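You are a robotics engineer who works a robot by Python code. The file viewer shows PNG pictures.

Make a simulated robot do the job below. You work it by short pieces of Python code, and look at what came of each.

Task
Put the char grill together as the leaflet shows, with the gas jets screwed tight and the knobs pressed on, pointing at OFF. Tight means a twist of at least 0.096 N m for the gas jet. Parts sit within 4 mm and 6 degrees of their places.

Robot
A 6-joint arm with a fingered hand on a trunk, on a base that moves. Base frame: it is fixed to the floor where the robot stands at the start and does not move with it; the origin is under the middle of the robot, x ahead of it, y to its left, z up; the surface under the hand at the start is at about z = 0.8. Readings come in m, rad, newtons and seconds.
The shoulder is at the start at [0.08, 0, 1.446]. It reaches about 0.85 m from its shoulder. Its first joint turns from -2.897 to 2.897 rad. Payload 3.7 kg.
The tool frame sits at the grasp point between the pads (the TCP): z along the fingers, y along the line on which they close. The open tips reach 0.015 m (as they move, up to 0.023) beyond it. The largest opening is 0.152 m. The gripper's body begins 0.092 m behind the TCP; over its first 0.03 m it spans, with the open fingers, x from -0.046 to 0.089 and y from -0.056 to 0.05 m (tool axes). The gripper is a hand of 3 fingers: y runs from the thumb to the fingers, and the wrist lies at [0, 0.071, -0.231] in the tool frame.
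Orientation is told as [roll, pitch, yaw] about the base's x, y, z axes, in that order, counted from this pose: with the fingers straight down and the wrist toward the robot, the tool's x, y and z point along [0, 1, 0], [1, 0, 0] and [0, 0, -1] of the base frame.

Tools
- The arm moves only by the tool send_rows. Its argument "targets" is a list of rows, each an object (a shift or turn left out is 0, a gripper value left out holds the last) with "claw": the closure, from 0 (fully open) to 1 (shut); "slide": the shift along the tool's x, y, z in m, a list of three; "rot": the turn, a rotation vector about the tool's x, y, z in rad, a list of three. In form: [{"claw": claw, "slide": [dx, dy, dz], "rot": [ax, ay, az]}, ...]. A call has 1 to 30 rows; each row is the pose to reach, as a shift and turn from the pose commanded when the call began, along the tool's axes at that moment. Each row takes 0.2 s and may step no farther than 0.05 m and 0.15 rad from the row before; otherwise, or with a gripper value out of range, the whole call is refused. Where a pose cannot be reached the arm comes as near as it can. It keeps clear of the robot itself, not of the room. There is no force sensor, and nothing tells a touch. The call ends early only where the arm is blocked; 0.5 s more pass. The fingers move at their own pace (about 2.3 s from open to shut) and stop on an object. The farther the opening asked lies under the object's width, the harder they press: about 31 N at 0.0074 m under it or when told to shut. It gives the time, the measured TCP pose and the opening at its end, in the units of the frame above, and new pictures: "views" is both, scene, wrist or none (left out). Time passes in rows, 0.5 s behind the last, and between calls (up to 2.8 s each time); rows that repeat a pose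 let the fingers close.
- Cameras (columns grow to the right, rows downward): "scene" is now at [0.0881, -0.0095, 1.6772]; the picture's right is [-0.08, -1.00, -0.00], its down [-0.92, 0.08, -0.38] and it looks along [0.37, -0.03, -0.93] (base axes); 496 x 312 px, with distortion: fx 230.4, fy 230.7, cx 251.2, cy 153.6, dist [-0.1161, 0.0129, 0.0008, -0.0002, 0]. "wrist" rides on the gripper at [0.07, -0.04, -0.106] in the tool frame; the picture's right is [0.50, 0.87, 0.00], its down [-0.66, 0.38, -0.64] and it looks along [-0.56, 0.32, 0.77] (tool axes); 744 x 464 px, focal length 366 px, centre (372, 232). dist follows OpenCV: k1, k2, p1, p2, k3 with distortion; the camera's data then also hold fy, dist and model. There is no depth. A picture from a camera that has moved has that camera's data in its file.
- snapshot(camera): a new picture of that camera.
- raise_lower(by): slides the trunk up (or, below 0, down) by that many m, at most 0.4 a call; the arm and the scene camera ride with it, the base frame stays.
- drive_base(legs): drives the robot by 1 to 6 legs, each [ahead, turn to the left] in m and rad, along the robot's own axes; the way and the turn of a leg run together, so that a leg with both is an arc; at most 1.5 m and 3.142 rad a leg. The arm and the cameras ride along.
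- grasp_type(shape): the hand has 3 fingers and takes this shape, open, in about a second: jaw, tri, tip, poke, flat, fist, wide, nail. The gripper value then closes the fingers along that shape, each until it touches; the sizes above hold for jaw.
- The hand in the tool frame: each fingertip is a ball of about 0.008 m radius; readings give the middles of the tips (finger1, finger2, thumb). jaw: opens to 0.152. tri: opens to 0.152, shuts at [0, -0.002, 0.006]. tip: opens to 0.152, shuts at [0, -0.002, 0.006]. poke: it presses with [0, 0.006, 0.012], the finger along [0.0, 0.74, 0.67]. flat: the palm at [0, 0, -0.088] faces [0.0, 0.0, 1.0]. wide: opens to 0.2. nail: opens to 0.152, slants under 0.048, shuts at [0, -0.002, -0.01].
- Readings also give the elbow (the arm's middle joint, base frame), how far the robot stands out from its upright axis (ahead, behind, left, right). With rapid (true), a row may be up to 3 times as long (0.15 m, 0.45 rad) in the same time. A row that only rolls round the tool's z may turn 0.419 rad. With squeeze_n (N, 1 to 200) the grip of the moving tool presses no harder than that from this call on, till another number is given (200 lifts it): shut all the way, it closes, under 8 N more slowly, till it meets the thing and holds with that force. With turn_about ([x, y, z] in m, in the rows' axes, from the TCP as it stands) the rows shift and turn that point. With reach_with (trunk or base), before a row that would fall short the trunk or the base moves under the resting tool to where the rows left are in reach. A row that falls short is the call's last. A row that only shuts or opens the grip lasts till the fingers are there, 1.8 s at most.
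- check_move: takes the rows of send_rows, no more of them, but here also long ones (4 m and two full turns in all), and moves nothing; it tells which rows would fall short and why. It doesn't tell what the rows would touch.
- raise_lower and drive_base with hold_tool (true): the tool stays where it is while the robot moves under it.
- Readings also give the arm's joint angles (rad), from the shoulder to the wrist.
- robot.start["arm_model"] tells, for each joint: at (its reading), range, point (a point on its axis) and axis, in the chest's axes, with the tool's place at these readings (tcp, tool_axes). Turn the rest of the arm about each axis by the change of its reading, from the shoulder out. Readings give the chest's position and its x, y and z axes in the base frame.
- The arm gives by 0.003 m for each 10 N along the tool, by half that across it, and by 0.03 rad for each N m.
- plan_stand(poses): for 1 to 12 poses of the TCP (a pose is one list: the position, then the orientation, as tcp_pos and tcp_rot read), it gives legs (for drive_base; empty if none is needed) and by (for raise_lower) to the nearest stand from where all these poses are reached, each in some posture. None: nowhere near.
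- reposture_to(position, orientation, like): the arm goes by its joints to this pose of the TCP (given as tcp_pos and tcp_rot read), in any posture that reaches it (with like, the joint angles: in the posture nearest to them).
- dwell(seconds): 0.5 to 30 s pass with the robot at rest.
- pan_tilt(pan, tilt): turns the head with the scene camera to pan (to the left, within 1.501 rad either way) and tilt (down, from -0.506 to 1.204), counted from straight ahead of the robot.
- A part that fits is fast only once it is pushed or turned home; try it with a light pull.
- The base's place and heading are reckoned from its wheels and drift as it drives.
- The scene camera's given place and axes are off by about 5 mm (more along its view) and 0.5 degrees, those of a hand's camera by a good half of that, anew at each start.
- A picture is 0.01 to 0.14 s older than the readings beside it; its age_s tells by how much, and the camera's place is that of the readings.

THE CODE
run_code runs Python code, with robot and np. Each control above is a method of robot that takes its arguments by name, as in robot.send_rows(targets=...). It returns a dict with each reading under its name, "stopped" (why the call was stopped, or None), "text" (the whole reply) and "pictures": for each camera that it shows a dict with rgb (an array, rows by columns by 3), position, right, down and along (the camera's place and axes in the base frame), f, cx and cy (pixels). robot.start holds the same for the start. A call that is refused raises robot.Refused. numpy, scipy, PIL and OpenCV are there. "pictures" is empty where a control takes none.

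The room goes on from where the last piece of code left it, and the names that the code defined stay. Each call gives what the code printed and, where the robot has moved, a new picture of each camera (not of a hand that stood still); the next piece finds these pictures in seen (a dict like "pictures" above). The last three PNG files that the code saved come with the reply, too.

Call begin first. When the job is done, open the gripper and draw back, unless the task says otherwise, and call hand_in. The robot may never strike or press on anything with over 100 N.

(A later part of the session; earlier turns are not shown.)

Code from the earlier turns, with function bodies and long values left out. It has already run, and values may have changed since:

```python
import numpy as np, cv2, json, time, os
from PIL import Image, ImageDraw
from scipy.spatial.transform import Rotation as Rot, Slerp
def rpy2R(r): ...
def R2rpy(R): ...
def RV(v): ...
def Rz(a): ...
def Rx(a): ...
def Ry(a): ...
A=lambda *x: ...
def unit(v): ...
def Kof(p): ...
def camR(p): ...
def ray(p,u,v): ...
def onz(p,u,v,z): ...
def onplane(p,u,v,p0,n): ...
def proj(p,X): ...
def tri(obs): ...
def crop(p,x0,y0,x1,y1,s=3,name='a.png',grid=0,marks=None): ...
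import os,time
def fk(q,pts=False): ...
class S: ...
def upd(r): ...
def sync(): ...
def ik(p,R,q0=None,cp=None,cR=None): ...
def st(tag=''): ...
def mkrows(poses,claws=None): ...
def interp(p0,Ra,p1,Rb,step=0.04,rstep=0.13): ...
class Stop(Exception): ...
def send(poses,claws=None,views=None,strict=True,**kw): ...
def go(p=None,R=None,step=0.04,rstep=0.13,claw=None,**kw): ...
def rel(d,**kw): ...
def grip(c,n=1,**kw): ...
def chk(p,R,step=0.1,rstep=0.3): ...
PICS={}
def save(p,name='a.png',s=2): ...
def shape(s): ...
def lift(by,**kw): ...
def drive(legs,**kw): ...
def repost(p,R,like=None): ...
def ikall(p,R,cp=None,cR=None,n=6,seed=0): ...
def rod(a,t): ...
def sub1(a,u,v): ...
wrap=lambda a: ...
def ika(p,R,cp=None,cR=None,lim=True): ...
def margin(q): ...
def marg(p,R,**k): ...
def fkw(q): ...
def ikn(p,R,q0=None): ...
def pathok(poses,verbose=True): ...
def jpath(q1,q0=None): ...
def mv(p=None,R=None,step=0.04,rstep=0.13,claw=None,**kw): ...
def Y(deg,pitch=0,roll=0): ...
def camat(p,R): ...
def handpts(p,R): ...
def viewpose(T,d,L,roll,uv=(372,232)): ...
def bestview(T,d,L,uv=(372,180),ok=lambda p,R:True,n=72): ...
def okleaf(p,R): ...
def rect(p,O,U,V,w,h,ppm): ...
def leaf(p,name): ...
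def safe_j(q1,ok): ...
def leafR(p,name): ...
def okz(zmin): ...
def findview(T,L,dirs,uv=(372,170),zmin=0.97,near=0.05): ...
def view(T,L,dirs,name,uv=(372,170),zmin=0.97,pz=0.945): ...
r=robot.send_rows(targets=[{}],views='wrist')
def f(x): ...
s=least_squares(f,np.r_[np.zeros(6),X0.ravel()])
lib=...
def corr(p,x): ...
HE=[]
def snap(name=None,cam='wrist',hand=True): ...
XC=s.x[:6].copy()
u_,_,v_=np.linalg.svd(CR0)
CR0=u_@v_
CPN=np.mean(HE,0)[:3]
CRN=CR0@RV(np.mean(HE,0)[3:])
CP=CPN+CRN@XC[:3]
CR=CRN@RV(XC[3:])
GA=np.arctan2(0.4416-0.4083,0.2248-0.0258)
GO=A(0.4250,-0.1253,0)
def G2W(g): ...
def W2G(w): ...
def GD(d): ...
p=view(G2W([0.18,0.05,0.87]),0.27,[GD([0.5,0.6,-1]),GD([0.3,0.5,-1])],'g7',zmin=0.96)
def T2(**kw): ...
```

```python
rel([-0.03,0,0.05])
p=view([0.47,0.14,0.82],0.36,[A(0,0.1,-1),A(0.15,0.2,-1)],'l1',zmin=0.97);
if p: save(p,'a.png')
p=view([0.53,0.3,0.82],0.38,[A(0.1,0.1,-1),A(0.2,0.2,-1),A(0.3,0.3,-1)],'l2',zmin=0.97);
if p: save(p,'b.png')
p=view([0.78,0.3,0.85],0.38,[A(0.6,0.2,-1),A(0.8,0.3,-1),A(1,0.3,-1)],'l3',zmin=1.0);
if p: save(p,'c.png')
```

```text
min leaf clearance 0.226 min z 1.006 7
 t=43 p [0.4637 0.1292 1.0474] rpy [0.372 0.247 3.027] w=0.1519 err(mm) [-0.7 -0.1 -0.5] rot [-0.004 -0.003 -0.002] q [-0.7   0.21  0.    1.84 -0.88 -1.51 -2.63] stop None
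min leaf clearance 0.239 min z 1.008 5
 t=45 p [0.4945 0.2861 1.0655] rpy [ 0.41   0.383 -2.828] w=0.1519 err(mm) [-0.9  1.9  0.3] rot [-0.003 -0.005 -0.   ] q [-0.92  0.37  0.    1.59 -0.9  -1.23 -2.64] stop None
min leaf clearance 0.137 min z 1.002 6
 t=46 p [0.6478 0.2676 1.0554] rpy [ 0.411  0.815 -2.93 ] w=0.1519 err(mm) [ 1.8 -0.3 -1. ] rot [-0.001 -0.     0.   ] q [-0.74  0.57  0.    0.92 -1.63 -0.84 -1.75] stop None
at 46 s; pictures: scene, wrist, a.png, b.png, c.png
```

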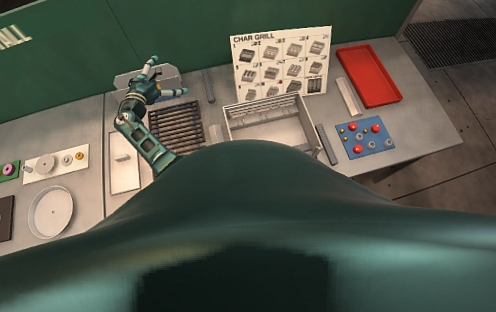

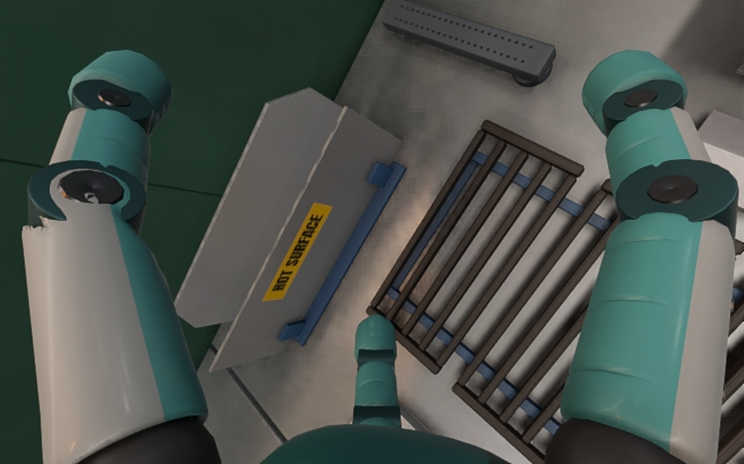

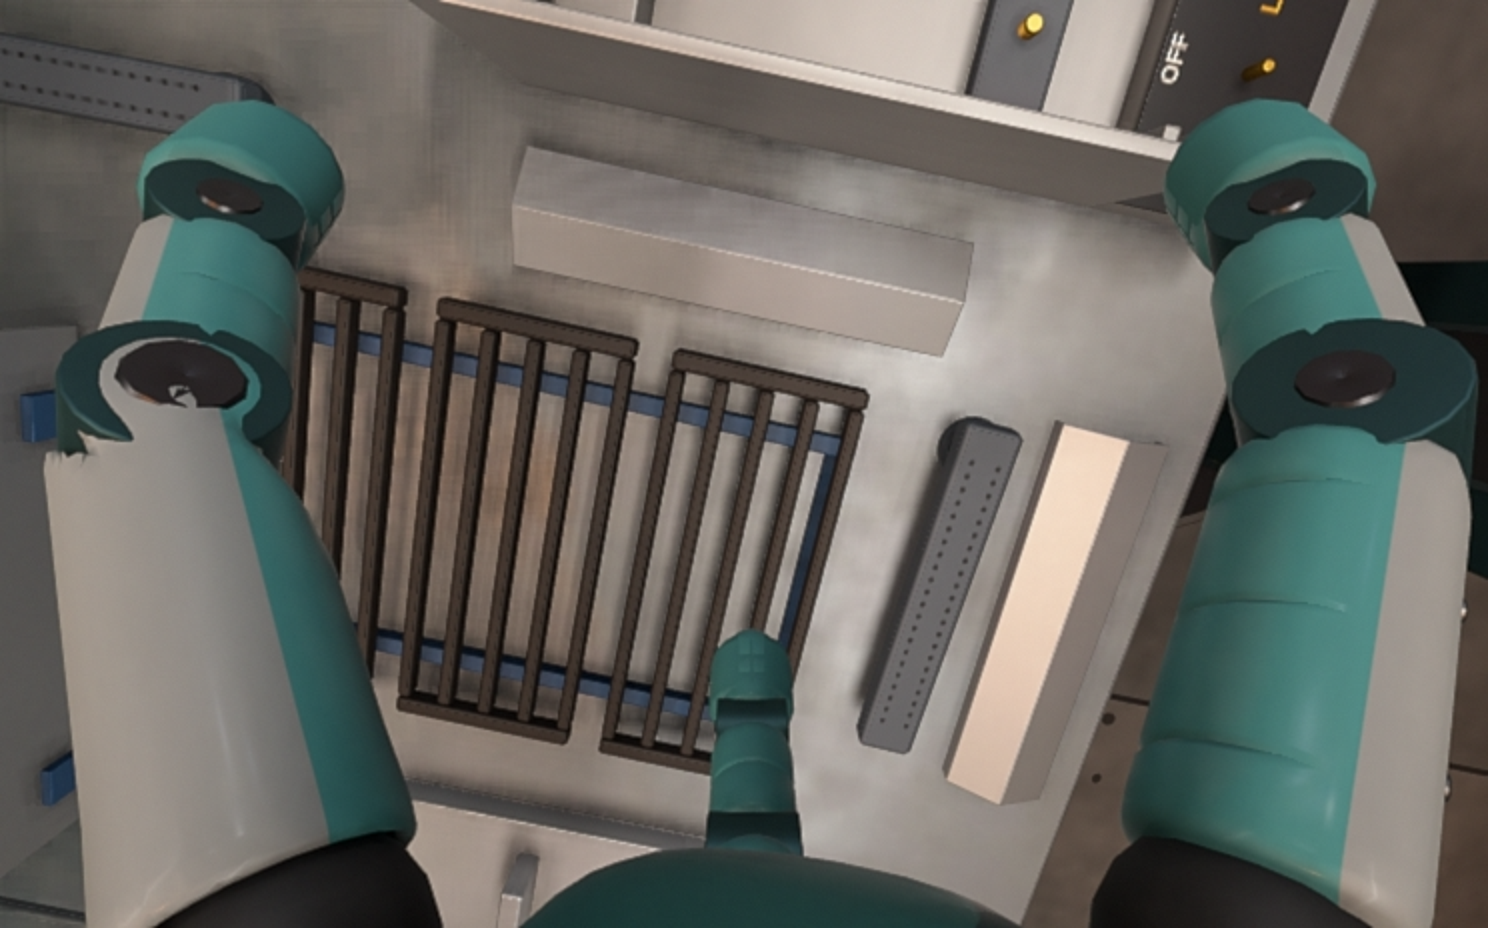

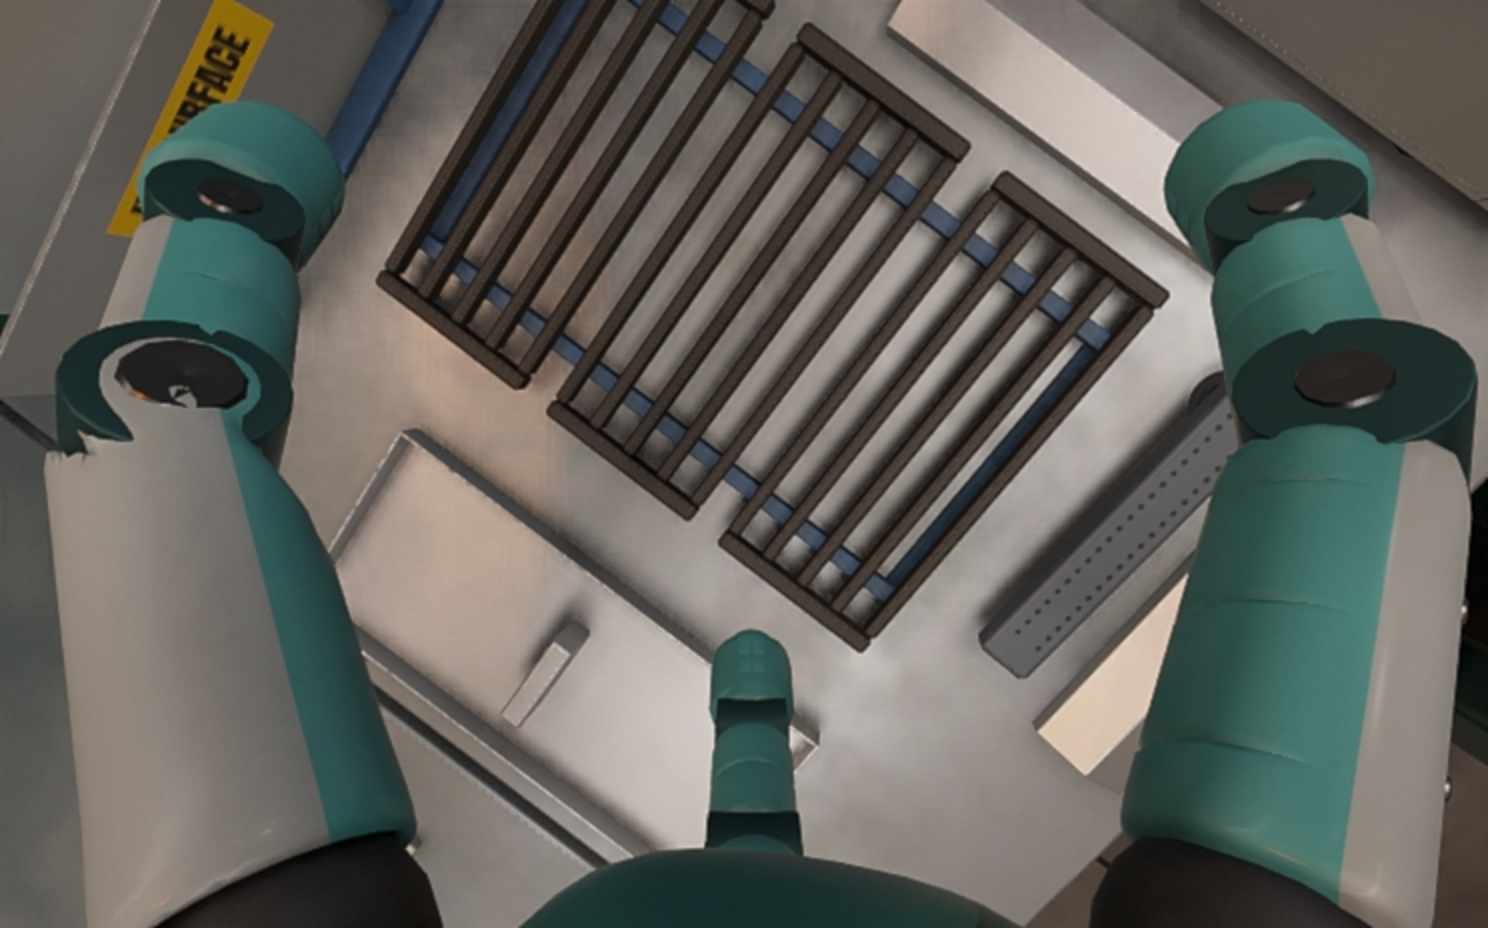

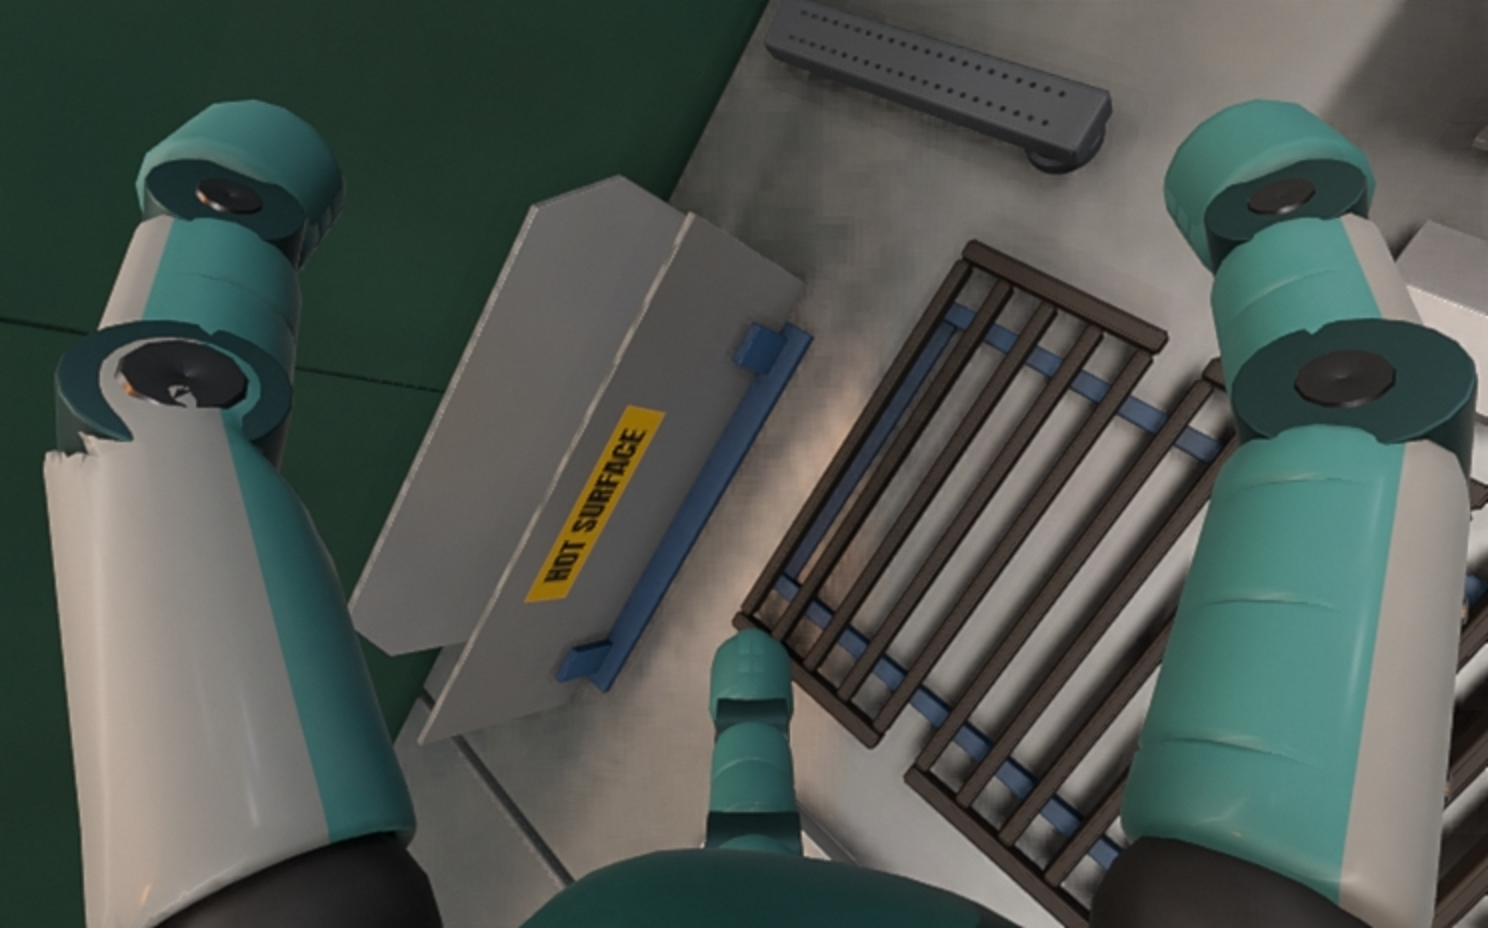

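```python
print('burner2 far corners',T2(l1=(861,742),l2=(981,643)),T2(l1=(908,752),l2=(1024,677)))
print('rad2',T2(l1=(946,778),l2=(1034,724)),T2(l1=(1001,804),l2=(1086,774)))
print('rad1',T2(l1=(513,204),l3=(1400,276)),T2(l1=(514,265),l2=(888,30)),T2(l1=(527,146),l3=(1426,221)))
print('grate3',T2(l2=(379,279),l3=(736,619)),T2(l2=(528,384),l3=(880,742)))
print('grate1',T2(l1=(867,395),l2=(1167,295)),T2(l1=(677,352),l2=(999,174)),T2(l1=(603,749),l2=(722,541)))
print('tray handle',T2(l1=(517,859),l2=(556,642)))
def topmap(p,x0,x1,y0,y1,z,ppm=1000,name=None,grid=0.05):
    im=rect(p,G2W([x1,y1,z]),GD([0,-1,0]),GD([-1,0,0]),y1-y0,x1-x0,ppm)
    return gridim(im,x0,x1,y0,y1,ppm,grid,name)
def gridim(im,x0,x1,y0,y1,ppm,grid,name=None):
    I=Image.fromarray(im);d=ImageDraw.Draw(I)
    if grid:
      for x in np.arange(np.ceil(x0/grid),x1/grid)*grid:
        d.text((2,(x1-x)*ppm-5),'%d'%round(x*1000),fill=(0,255,255))
        for y in np.arange(np.ceil(y0/grid),y1/grid)*grid:
            X=(y1-y)*ppm;Yy=(x1-x)*ppm;d.ellipse([X-1,Yy-1,X+1,Yy+1],fill=(0,255,255))
      for y in np.arange(np.ceil(y0/grid),y1/grid)*grid: d.text(((y1-y)*ppm-8,2),'%d'%round(y*1000),fill=(0,255,255))
    if name:I.save(name)
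    return I
topmap(seen['scene'],-0.35,0.75,-1.0,1.0,0.81,800,'a.png',0.1)
topmap(PICS['l1'],-0.2,0.4,0.1,0.7,0.825,2000,'b.png',0.05)
```

```text
burner2 far corners (array([-20.1, 456.9, 820.6]), [[-1.4, -0.9], [1.1, 1.5]]) (array([-47.8, 457.5, 820.8]), [[-0.8, -0.6], [0.7, 0.9]])
rad2 (array([-78.1, 479.2, 805.2]), [[-1.8, -1.3], [1.5, 2.0]]) (array([-108.8,  480.4,  817.8]), [[-1.1, -0.8], [0.9, 1.2]])
rad1 (array([204.2, 213.6, 825.3]), [[0.0, 0.1], [-0.0, -0.1]]) (array([207.6, 241.8, 804.3]), [[-0.1, -0.1], [0.0, 0.1]]) (array([207.5, 185.9, 805.9]), [[0.0, 0.0], [-0.0, -0.0]])
grate3 (array([359. , 495.3, 817.1]), [[0.6, -0.1], [-0.5, 0.2]]) (array([259.9, 494.2, 813.9]), [[-0.4, 0.1], [0.4, -0.2]])
grate1 (array([ 22.7, 267.3, 816. ]), [[-0.8, -0.4], [0.6, 0.8]]) (array([120.6, 266.5, 809.7]), [[-1.3, -0.7], [0.8, 1.3]]) (array([121.1, 499.1, 815.1]), [[-0.9, -0.5], [0.7, 0.9]])
tray handle (array([169.1, 638. , 766. ]), [[0.6, 0.4], [-0.4, -0.6]])
at 46 s; pictures: a.png, b.png
```

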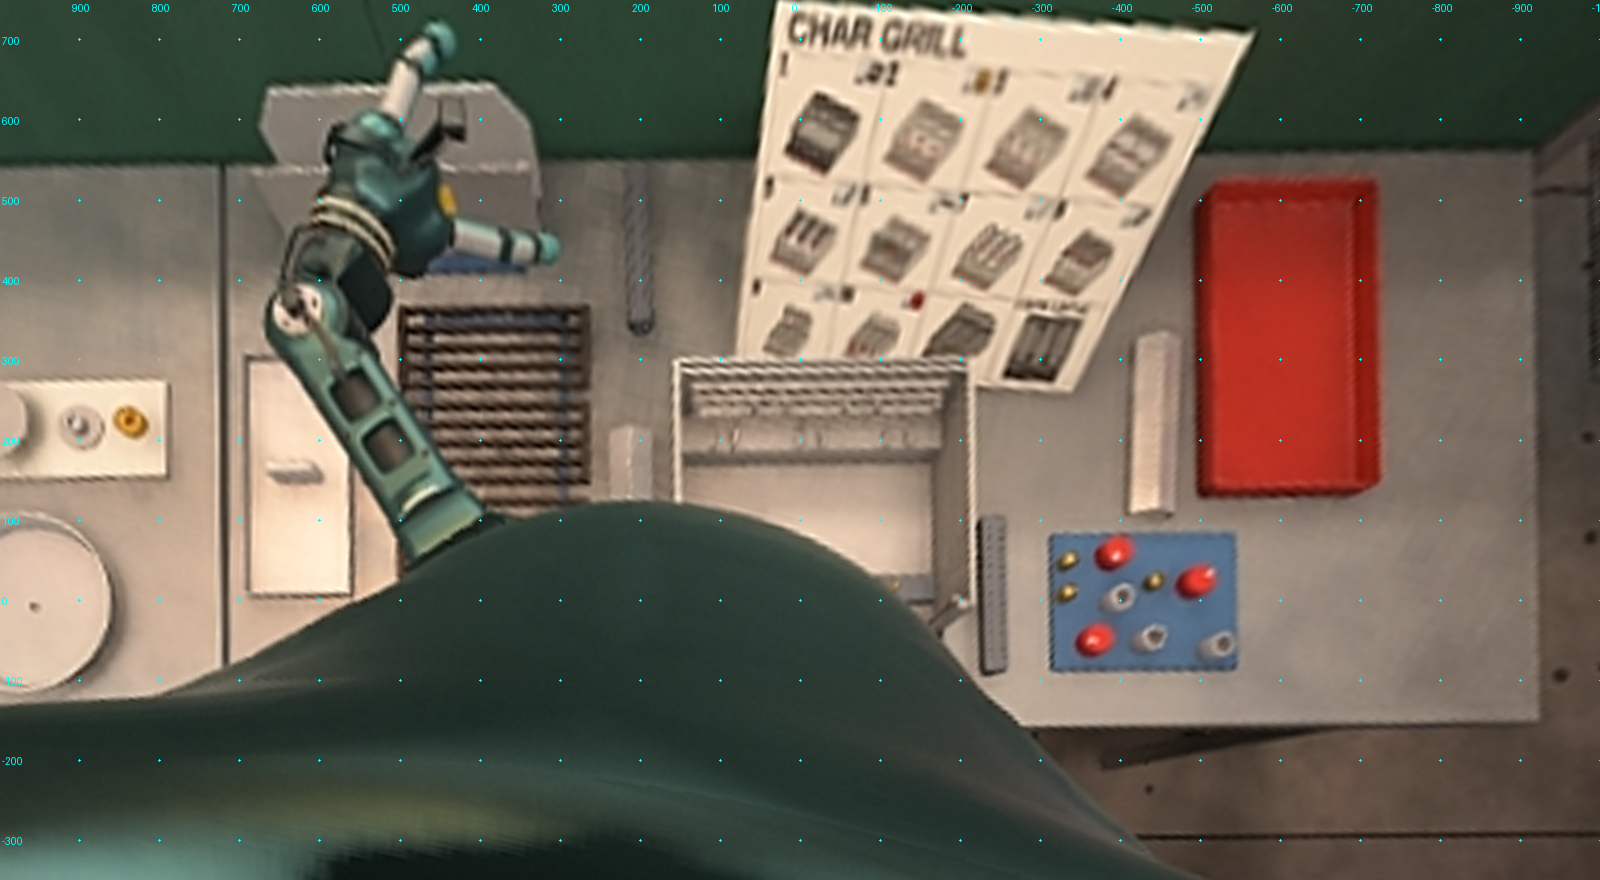

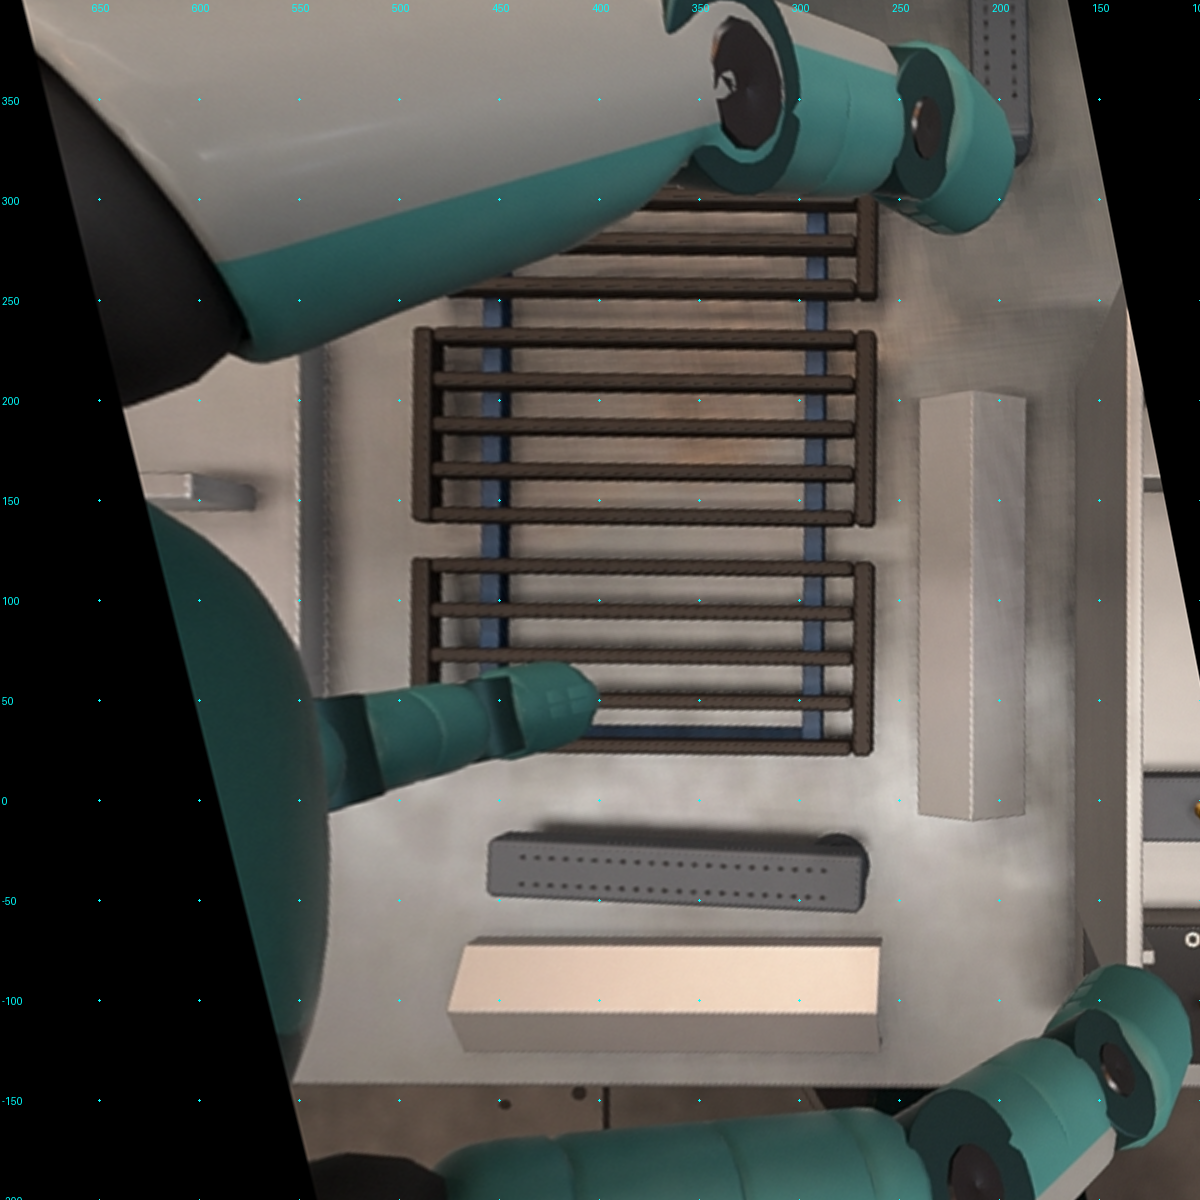

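```python
q=ikn([0.55,0.15,1.06],Y(150));print(q)
ps,c,z=safe_j(q,None);send(ps);st()
ims=[]
CL={}
for c in (0.3,0.5,0.7,0.8,0.9,1.0):
    grip(c);p=snap('hand%.1f'%c);CL[c]=(S.w,S.tips.copy());print(c,S.w,S.tips.tolist());ims.append(p['rgb'])
Image.fromarray(np.vstack([np.hstack(ims[i:i+2]) for i in (0,2,4)])).save('a.png')
```

```text
[-0.4214  0.524   0.      1.5448 -0.545  -1.6041 -2.3486]
min leaf clearance 0.136 min z 1.008 11
 t=49 p [0.5508 0.1501 1.0591] rpy [0.002 0.008 2.622] w=0.1519 err(mm) [ 0.9  0.2 -0.8] rot [-0.006 -0.006  0.004] q [-0.43  0.52  0.    1.54 -0.56 -1.6  -2.34] stop None
0.3 0.1038 [[0.052, 0.03, 0.0065], [-0.0517, 0.0302, 0.0074], [0.0002, -0.0615, 0.0061]]
0.5 0.0732 [[0.0377, 0.022, 0.0062], [-0.038, 0.0226, 0.006], [0.0003, -0.0446, 0.0062]]
0.7 0.0444 [[0.0261, 0.0149, 0.0062], [-0.0257, 0.0147, 0.0063], [0.0004, -0.031, 0.0061]]
0.8 0.0284 [[0.0196, 0.0114, 0.0063], [-0.0174, 0.011, 0.0053], [-0.0003, -0.0224, 0.0054]]
0.9 0.0153 [[0.0109, 0.0067, 0.0042], [-0.0095, 0.0063, 0.0052], [0.0005, -0.0138, 0.0044]]
1.0 0.0 [[0.0046, 0.0026, 0.0044], [-0.0056, 0.0039, 0.006], [-0.0001, -0.006, 0.0059]]
at 57 s; pictures: scene, wrist, a.png
```

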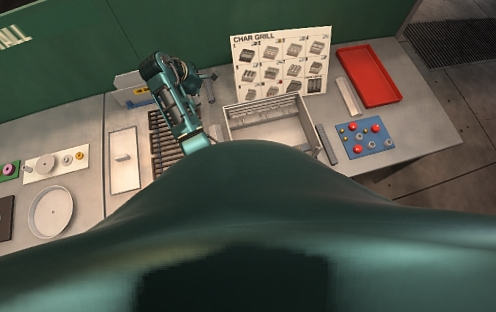

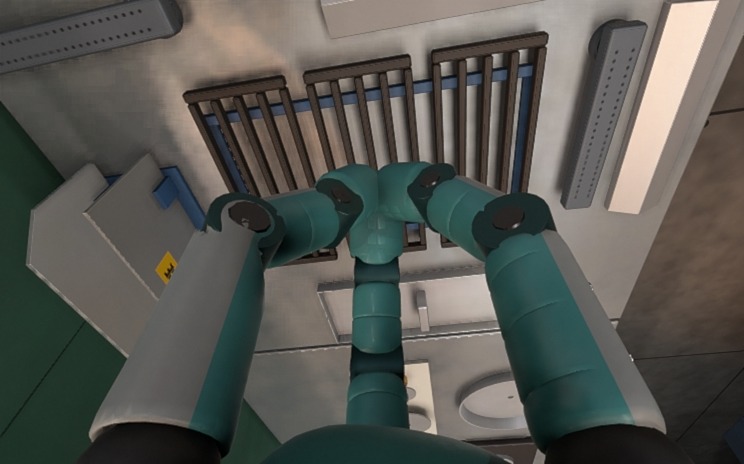

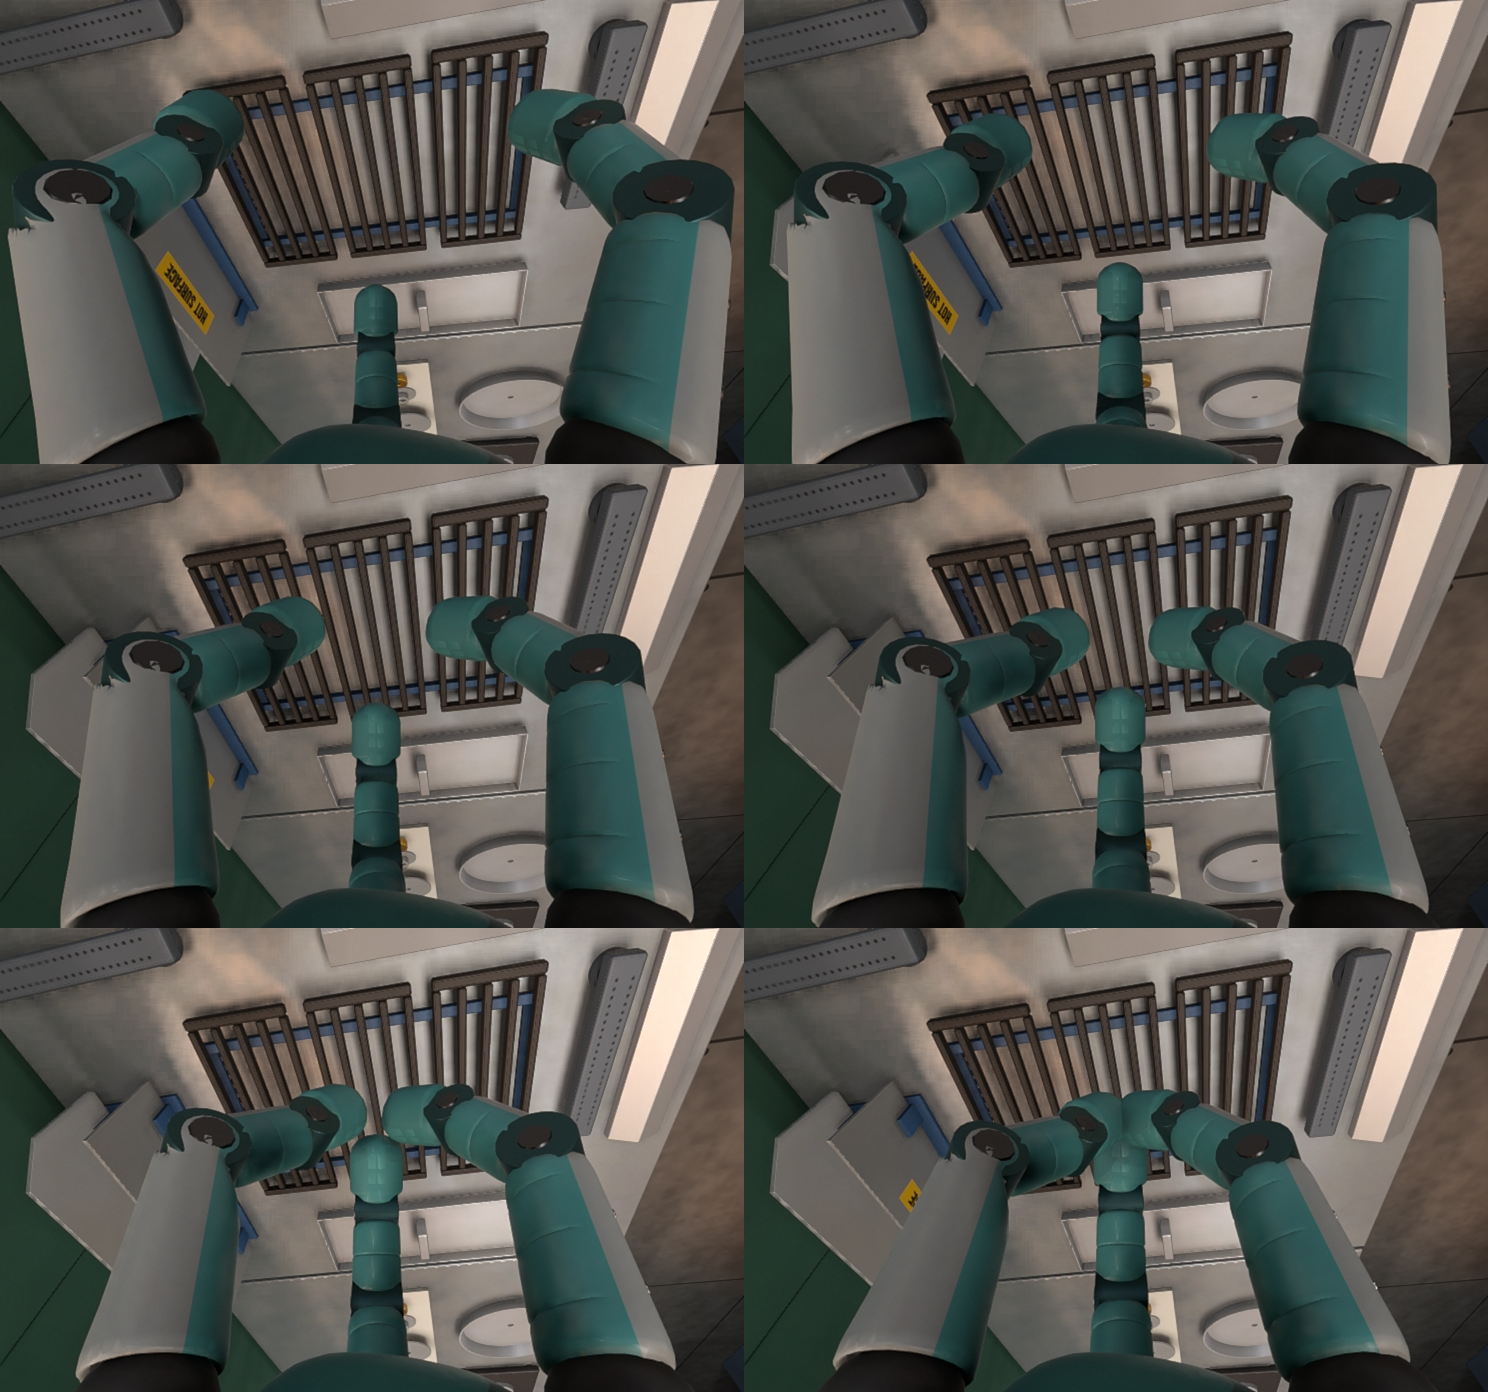

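```python
def toolcam(p):
    q=dict(position=CP,right=CR[:,0],down=CR[:,1],along=CR[:,2],f=p['f'],cx=p['cx'],cy=p['cy'],rgb=p['rgb']);return q
er=A(np.cos(np.pi/6),np.sin(np.pi/6),0);en=A(0.5,-np.cos(np.pi/6),0)
def fprof(p,off=0.008):
    im=rect(toolcam(p),en*off-er*0.01+A(0,0,-0.12),er,A(0,0,1),0.11,0.145,4000)
    I=Image.fromarray(im);d=ImageDraw.Draw(I)
    for r in range(0,101,10):
        d.text(((r+10)*4,0),str(r),fill=(0,255,255))
        for z in range(-110,21,10):
            d.ellipse([(r+10)*4-1,(z+120)*4-1,(r+10)*4+1,(z+120)*4+1],fill=(0,255,255))
            if r==0:d.text((0,(z+120)*4-5),str(z),fill=(0,255,255))
    return np.array(I)
Image.fromarray(np.hstack([fprof(PICS[k]) for k in('g1','hand0.5','hand0.8','hand0.9')])).save('a.png')
for c in (0.3,0.5,0.7,0.8,0.9): print(c,proj(toolcam(PICS['g1']),CL[c][1]).round(0).tolist())
```

```text
0.3 [[535.0, 120.0], [375.0, 299.0], [209.0, 118.0]]
0.5 [[487.0, 144.0], [375.0, 279.0], [260.0, 142.0]]
0.7 [[449.0, 162.0], [374.0, 255.0], [297.0, 160.0]]
0.8 [[429.0, 171.0], [376.0, 240.0], [319.0, 173.0]]
0.9 [[405.0, 187.0], [376.0, 223.0], [341.0, 184.0]]
at 57 s; pictures: a.png
```

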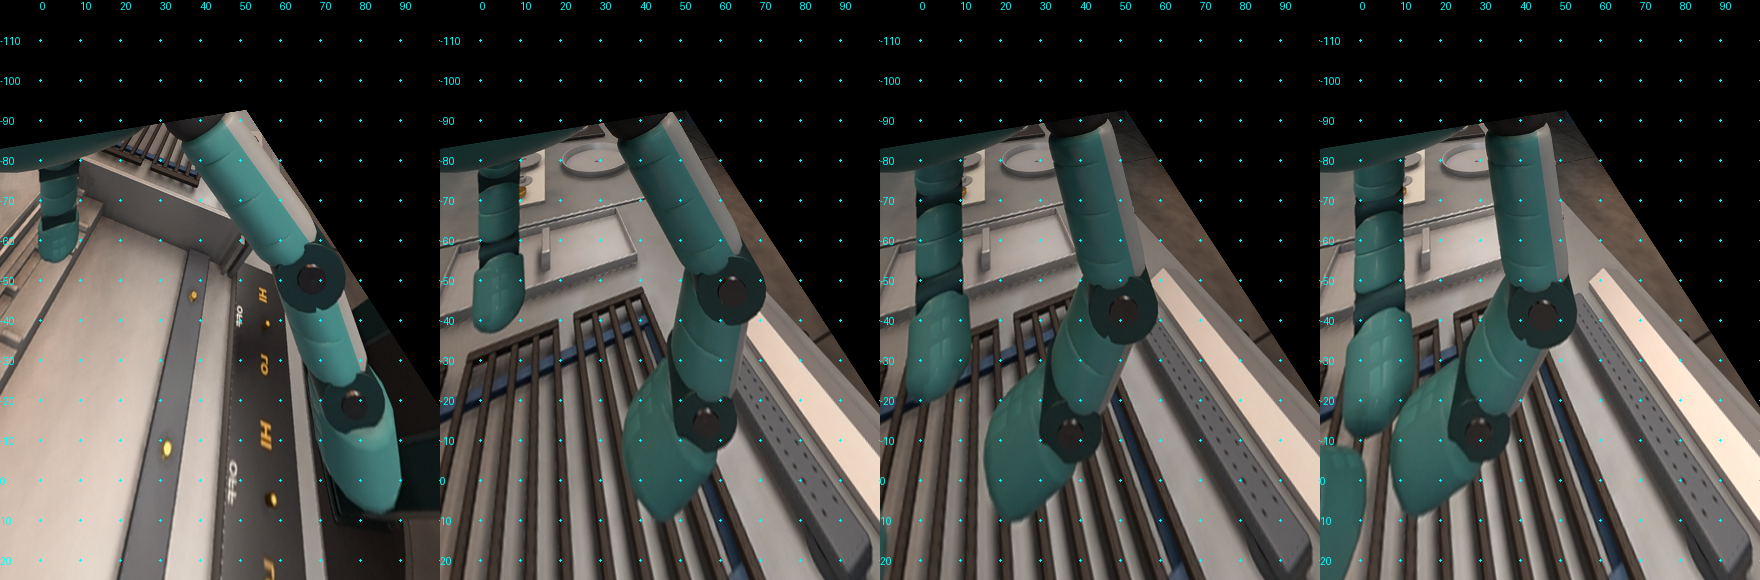

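```python
grip(0.0)
t0=time.time()
for T,d in (([0.1,0.0,0.5],[-0.5,-0.6,-0.6]),):
    pass
# camera off the table's front edge, left of the robot, looking back/right and down
best=[]
for cam in ([0.22,0.45,1.15],[0.15,0.5,1.12],[0.25,0.5,1.15],[0.1,0.5,1.12]):
    T=A(0.15,-0.05,0.45);d=T-A(cam)
    o=[x for x in bestview(T,d,np.linalg.norm(d),(372,200),ok=okz(0.98),n=48) if abs(x[3][4])<1.7]
    if o: print(cam,o[0][0],o[0][1],o[0][3].round(2));best.append(o[0])
x=max(best,key=lambda x:x[0]);ps,c,z=safe_j(x[3],None)
if z>0.97: send(ps);st();p=snap('self1');save(p,'a.png')
print(time.time()-t0)
```

```text
[0.22, 0.45, 1.15] 0.3300113025528977 [0.2074 0.3715 1.0436] [-1.46  0.26  0.    1.89 -0.2  -1.68  2.65]
[0.15, 0.5, 1.12] 0.3803118339335658 [0.1489 0.4138 1.019 ] [-1.54  0.33  0.    1.72 -0.01 -1.63  2.53]
[0.25, 0.5, 1.15] 0.36222254953434563 [0.2325 0.4189 1.0463] [-1.57  0.9   0.    0.43 -0.93 -1.56 -2.64]
[0.1, 0.5, 1.12] 0.3798188389103405 [0.1064 0.4139 1.0191] [-1.69  0.33  0.    1.71 -0.12 -1.62  2.62]
min leaf clearance 0.191 min z 0.985 34
 t=66 p [0.1493 0.415  1.0157] rpy [ 0.26  -0.343 -1.128] w=0.1516 err(mm) [ 0.3  1.3 -3.2] rot [-0.004 -0.002  0.001] q [-1.54  0.34  0.    1.7  -0.01 -1.62  2.53] stop None
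5.348808765411377
at 67 s; pictures: scene, wrist, a.png
```

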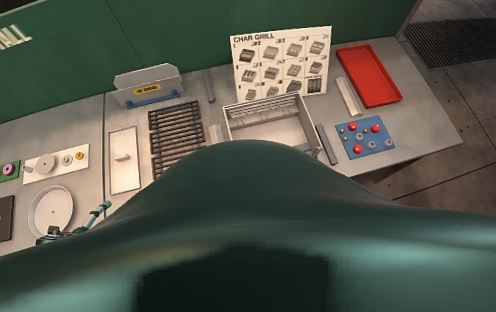

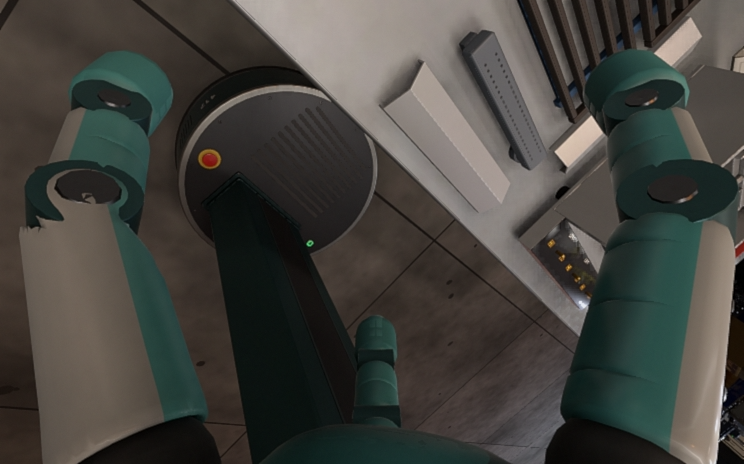

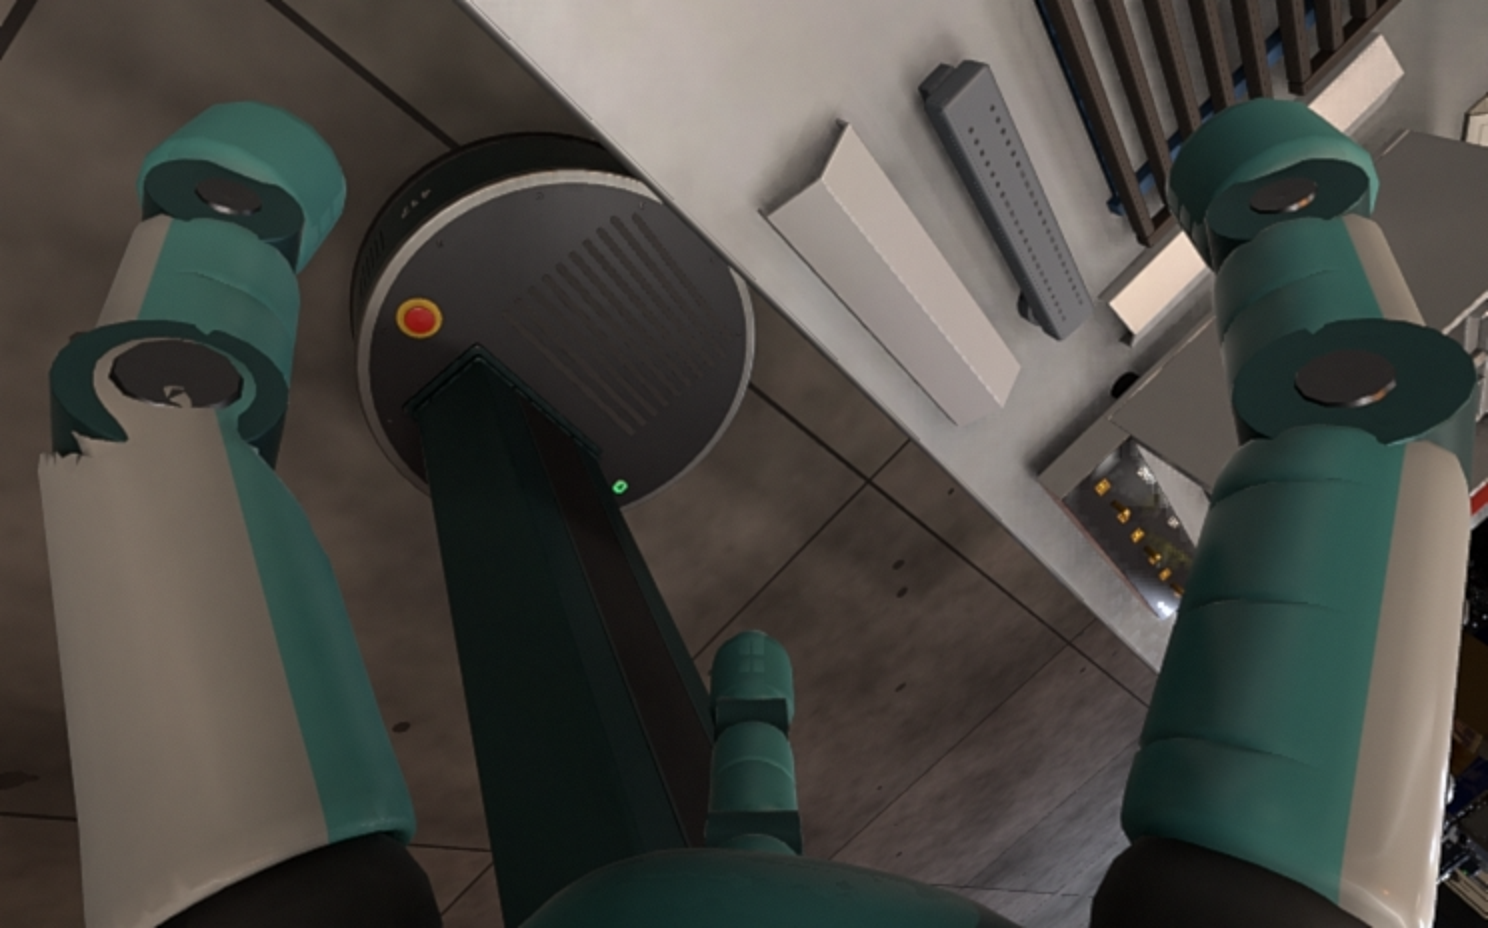

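```python
p=PICS['self1']
for uv in ((478,345),(601,452),(404,410)):print([onz(p,uv[0]/2,uv[1]/2,z) for z in (0.25,0.35)])
ims=[]
for pan,tilt in ((1.3,0.8),(0.6,0.7),(-0.7,0.8),(-1.4,0.9)):
    r=upd(robot.pan_tilt(pan=pan,tilt=tilt));ims.append(r['pictures']['scene']['rgb']);PICS['pan%.1f'%pan]=r['pictures']['scene']
save(np.vstack([np.hstack(ims[:2]),np.hstack(ims[2:])]),'a.png',1.7)
```

```text
[array([-0.0572,  0.1232,  0.25  ]), array([-0.0334,  0.1667,  0.35  ])]
[array([-0.0573, -0.1182,  0.25  ]), array([-0.0335, -0.0469,  0.35  ])]
[array([-0.1809,  0.1223,  0.25  ]), array([-0.1429,  0.1659,  0.35  ])]
at 73 s; pictures: scene, wrist, a.png
```

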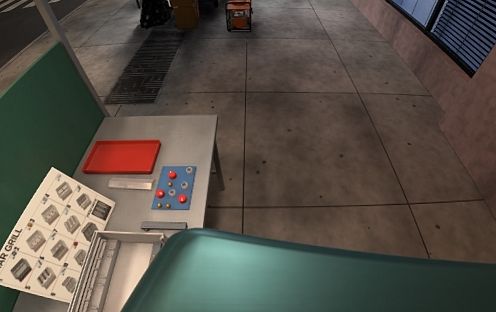

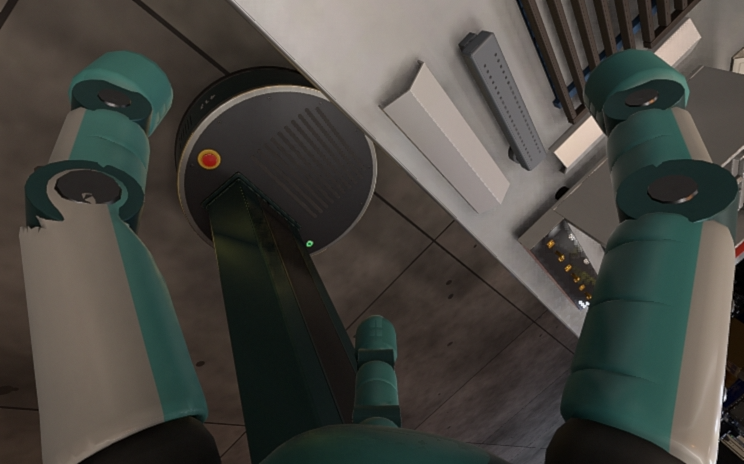

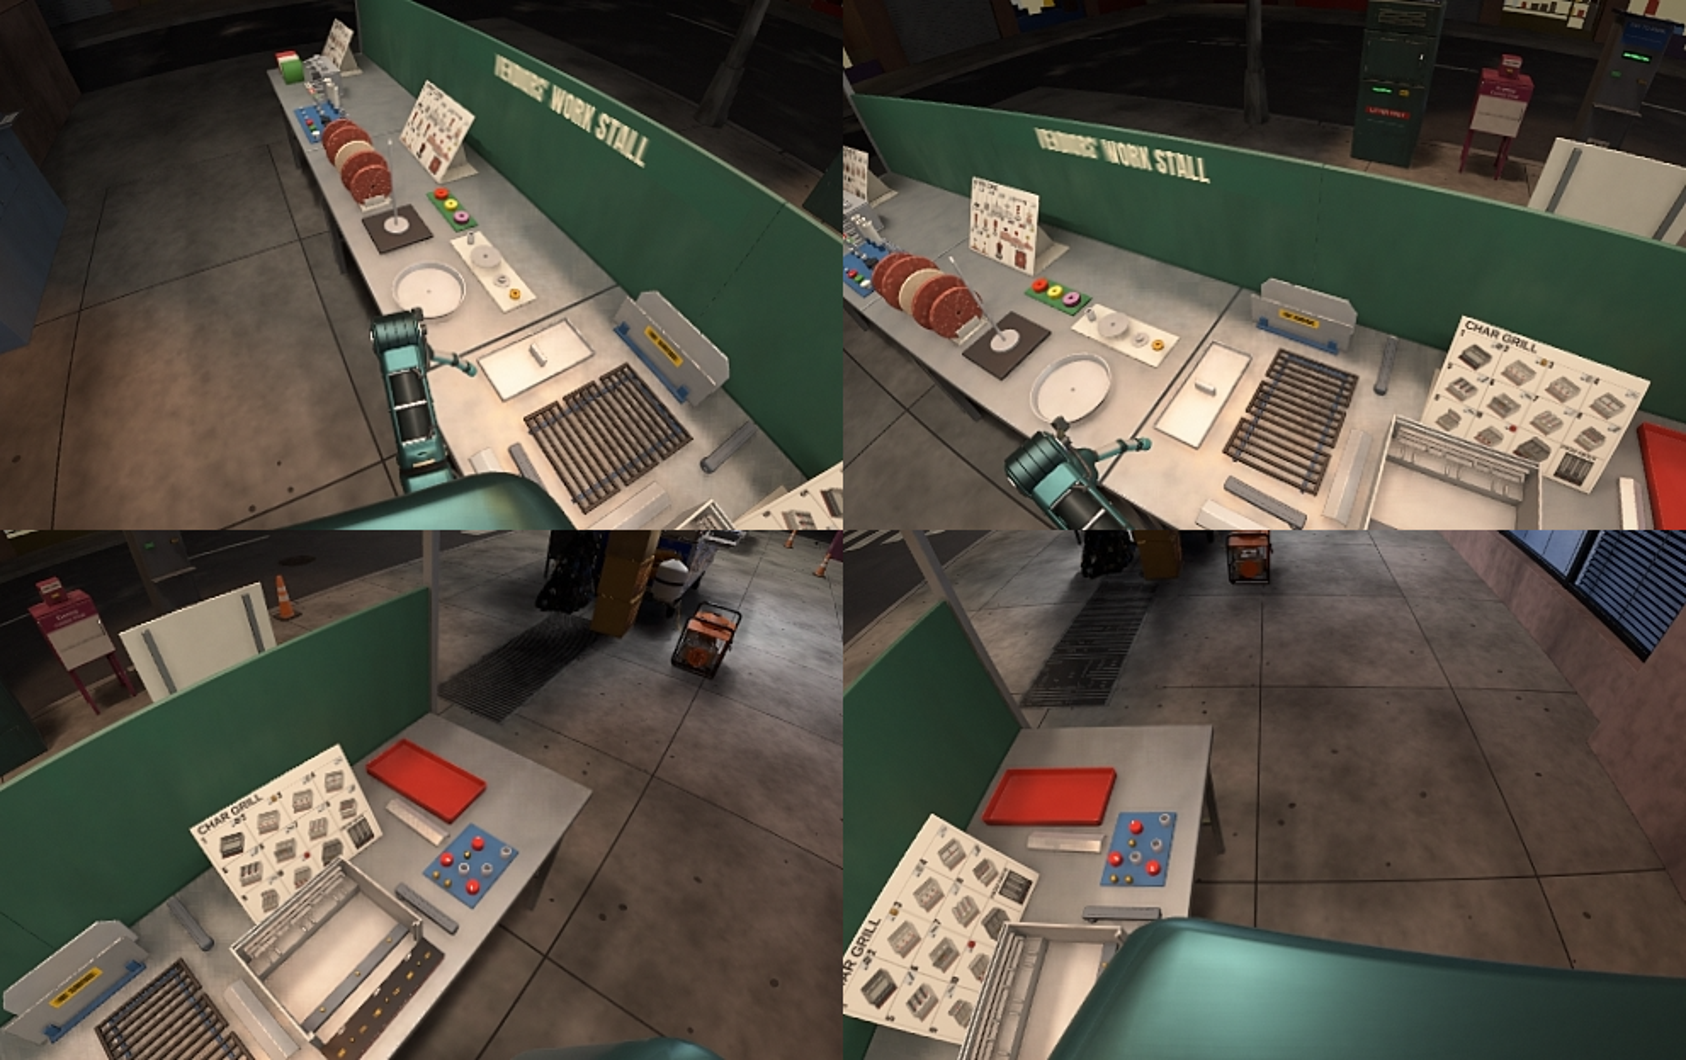

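```python
q=ikn([0.5,0.05,1.05],Y(-140));print(q)
ps,c,z=safe_j(q,None);send(ps);st()
robot.pan_tilt(pan=0,tilt=0.8)
drive([[-0.55,0]])
drive([[0,-0.6]])
lift(-0.3)
r=upd(robot.pan_tilt(pan=0.75,tilt=0.7));save(r['pictures']['scene'],'a.png',3);PICS['under']=r['pictures']['scene'];st()
```

```text
[-0.0053  0.294   0.      1.8894  0.4273 -1.6068  2.5911]
min leaf clearance 0.236 min z 0.985 14
 t=77 p [0.4995 0.0518 1.0494] rpy [ 0.007 -0.002 -2.443] w=0.1516 err(mm) [-0.4  1.8 -0.5] rot [-0.007 -0.003  0.   ] q [-0.02  0.29  0.    1.9   0.41 -1.6   2.6 ] stop None
base [-0.5426 -0.0038  0.005 ] None
base [-0.538   0.0011 -0.609 ] None
 t=90 p [-0.1024 -0.2433  0.7497] rpy [ 0.007  0.    -3.054] w=0.1516 err(mm) [-0.4 -0.3 -0.5] rot [0. 0. 0.] q [-0.02  0.29  0.    1.89  0.41 -1.6   2.6 ] stop None
at 90 s; pictures: scene, wrist, a.png
```

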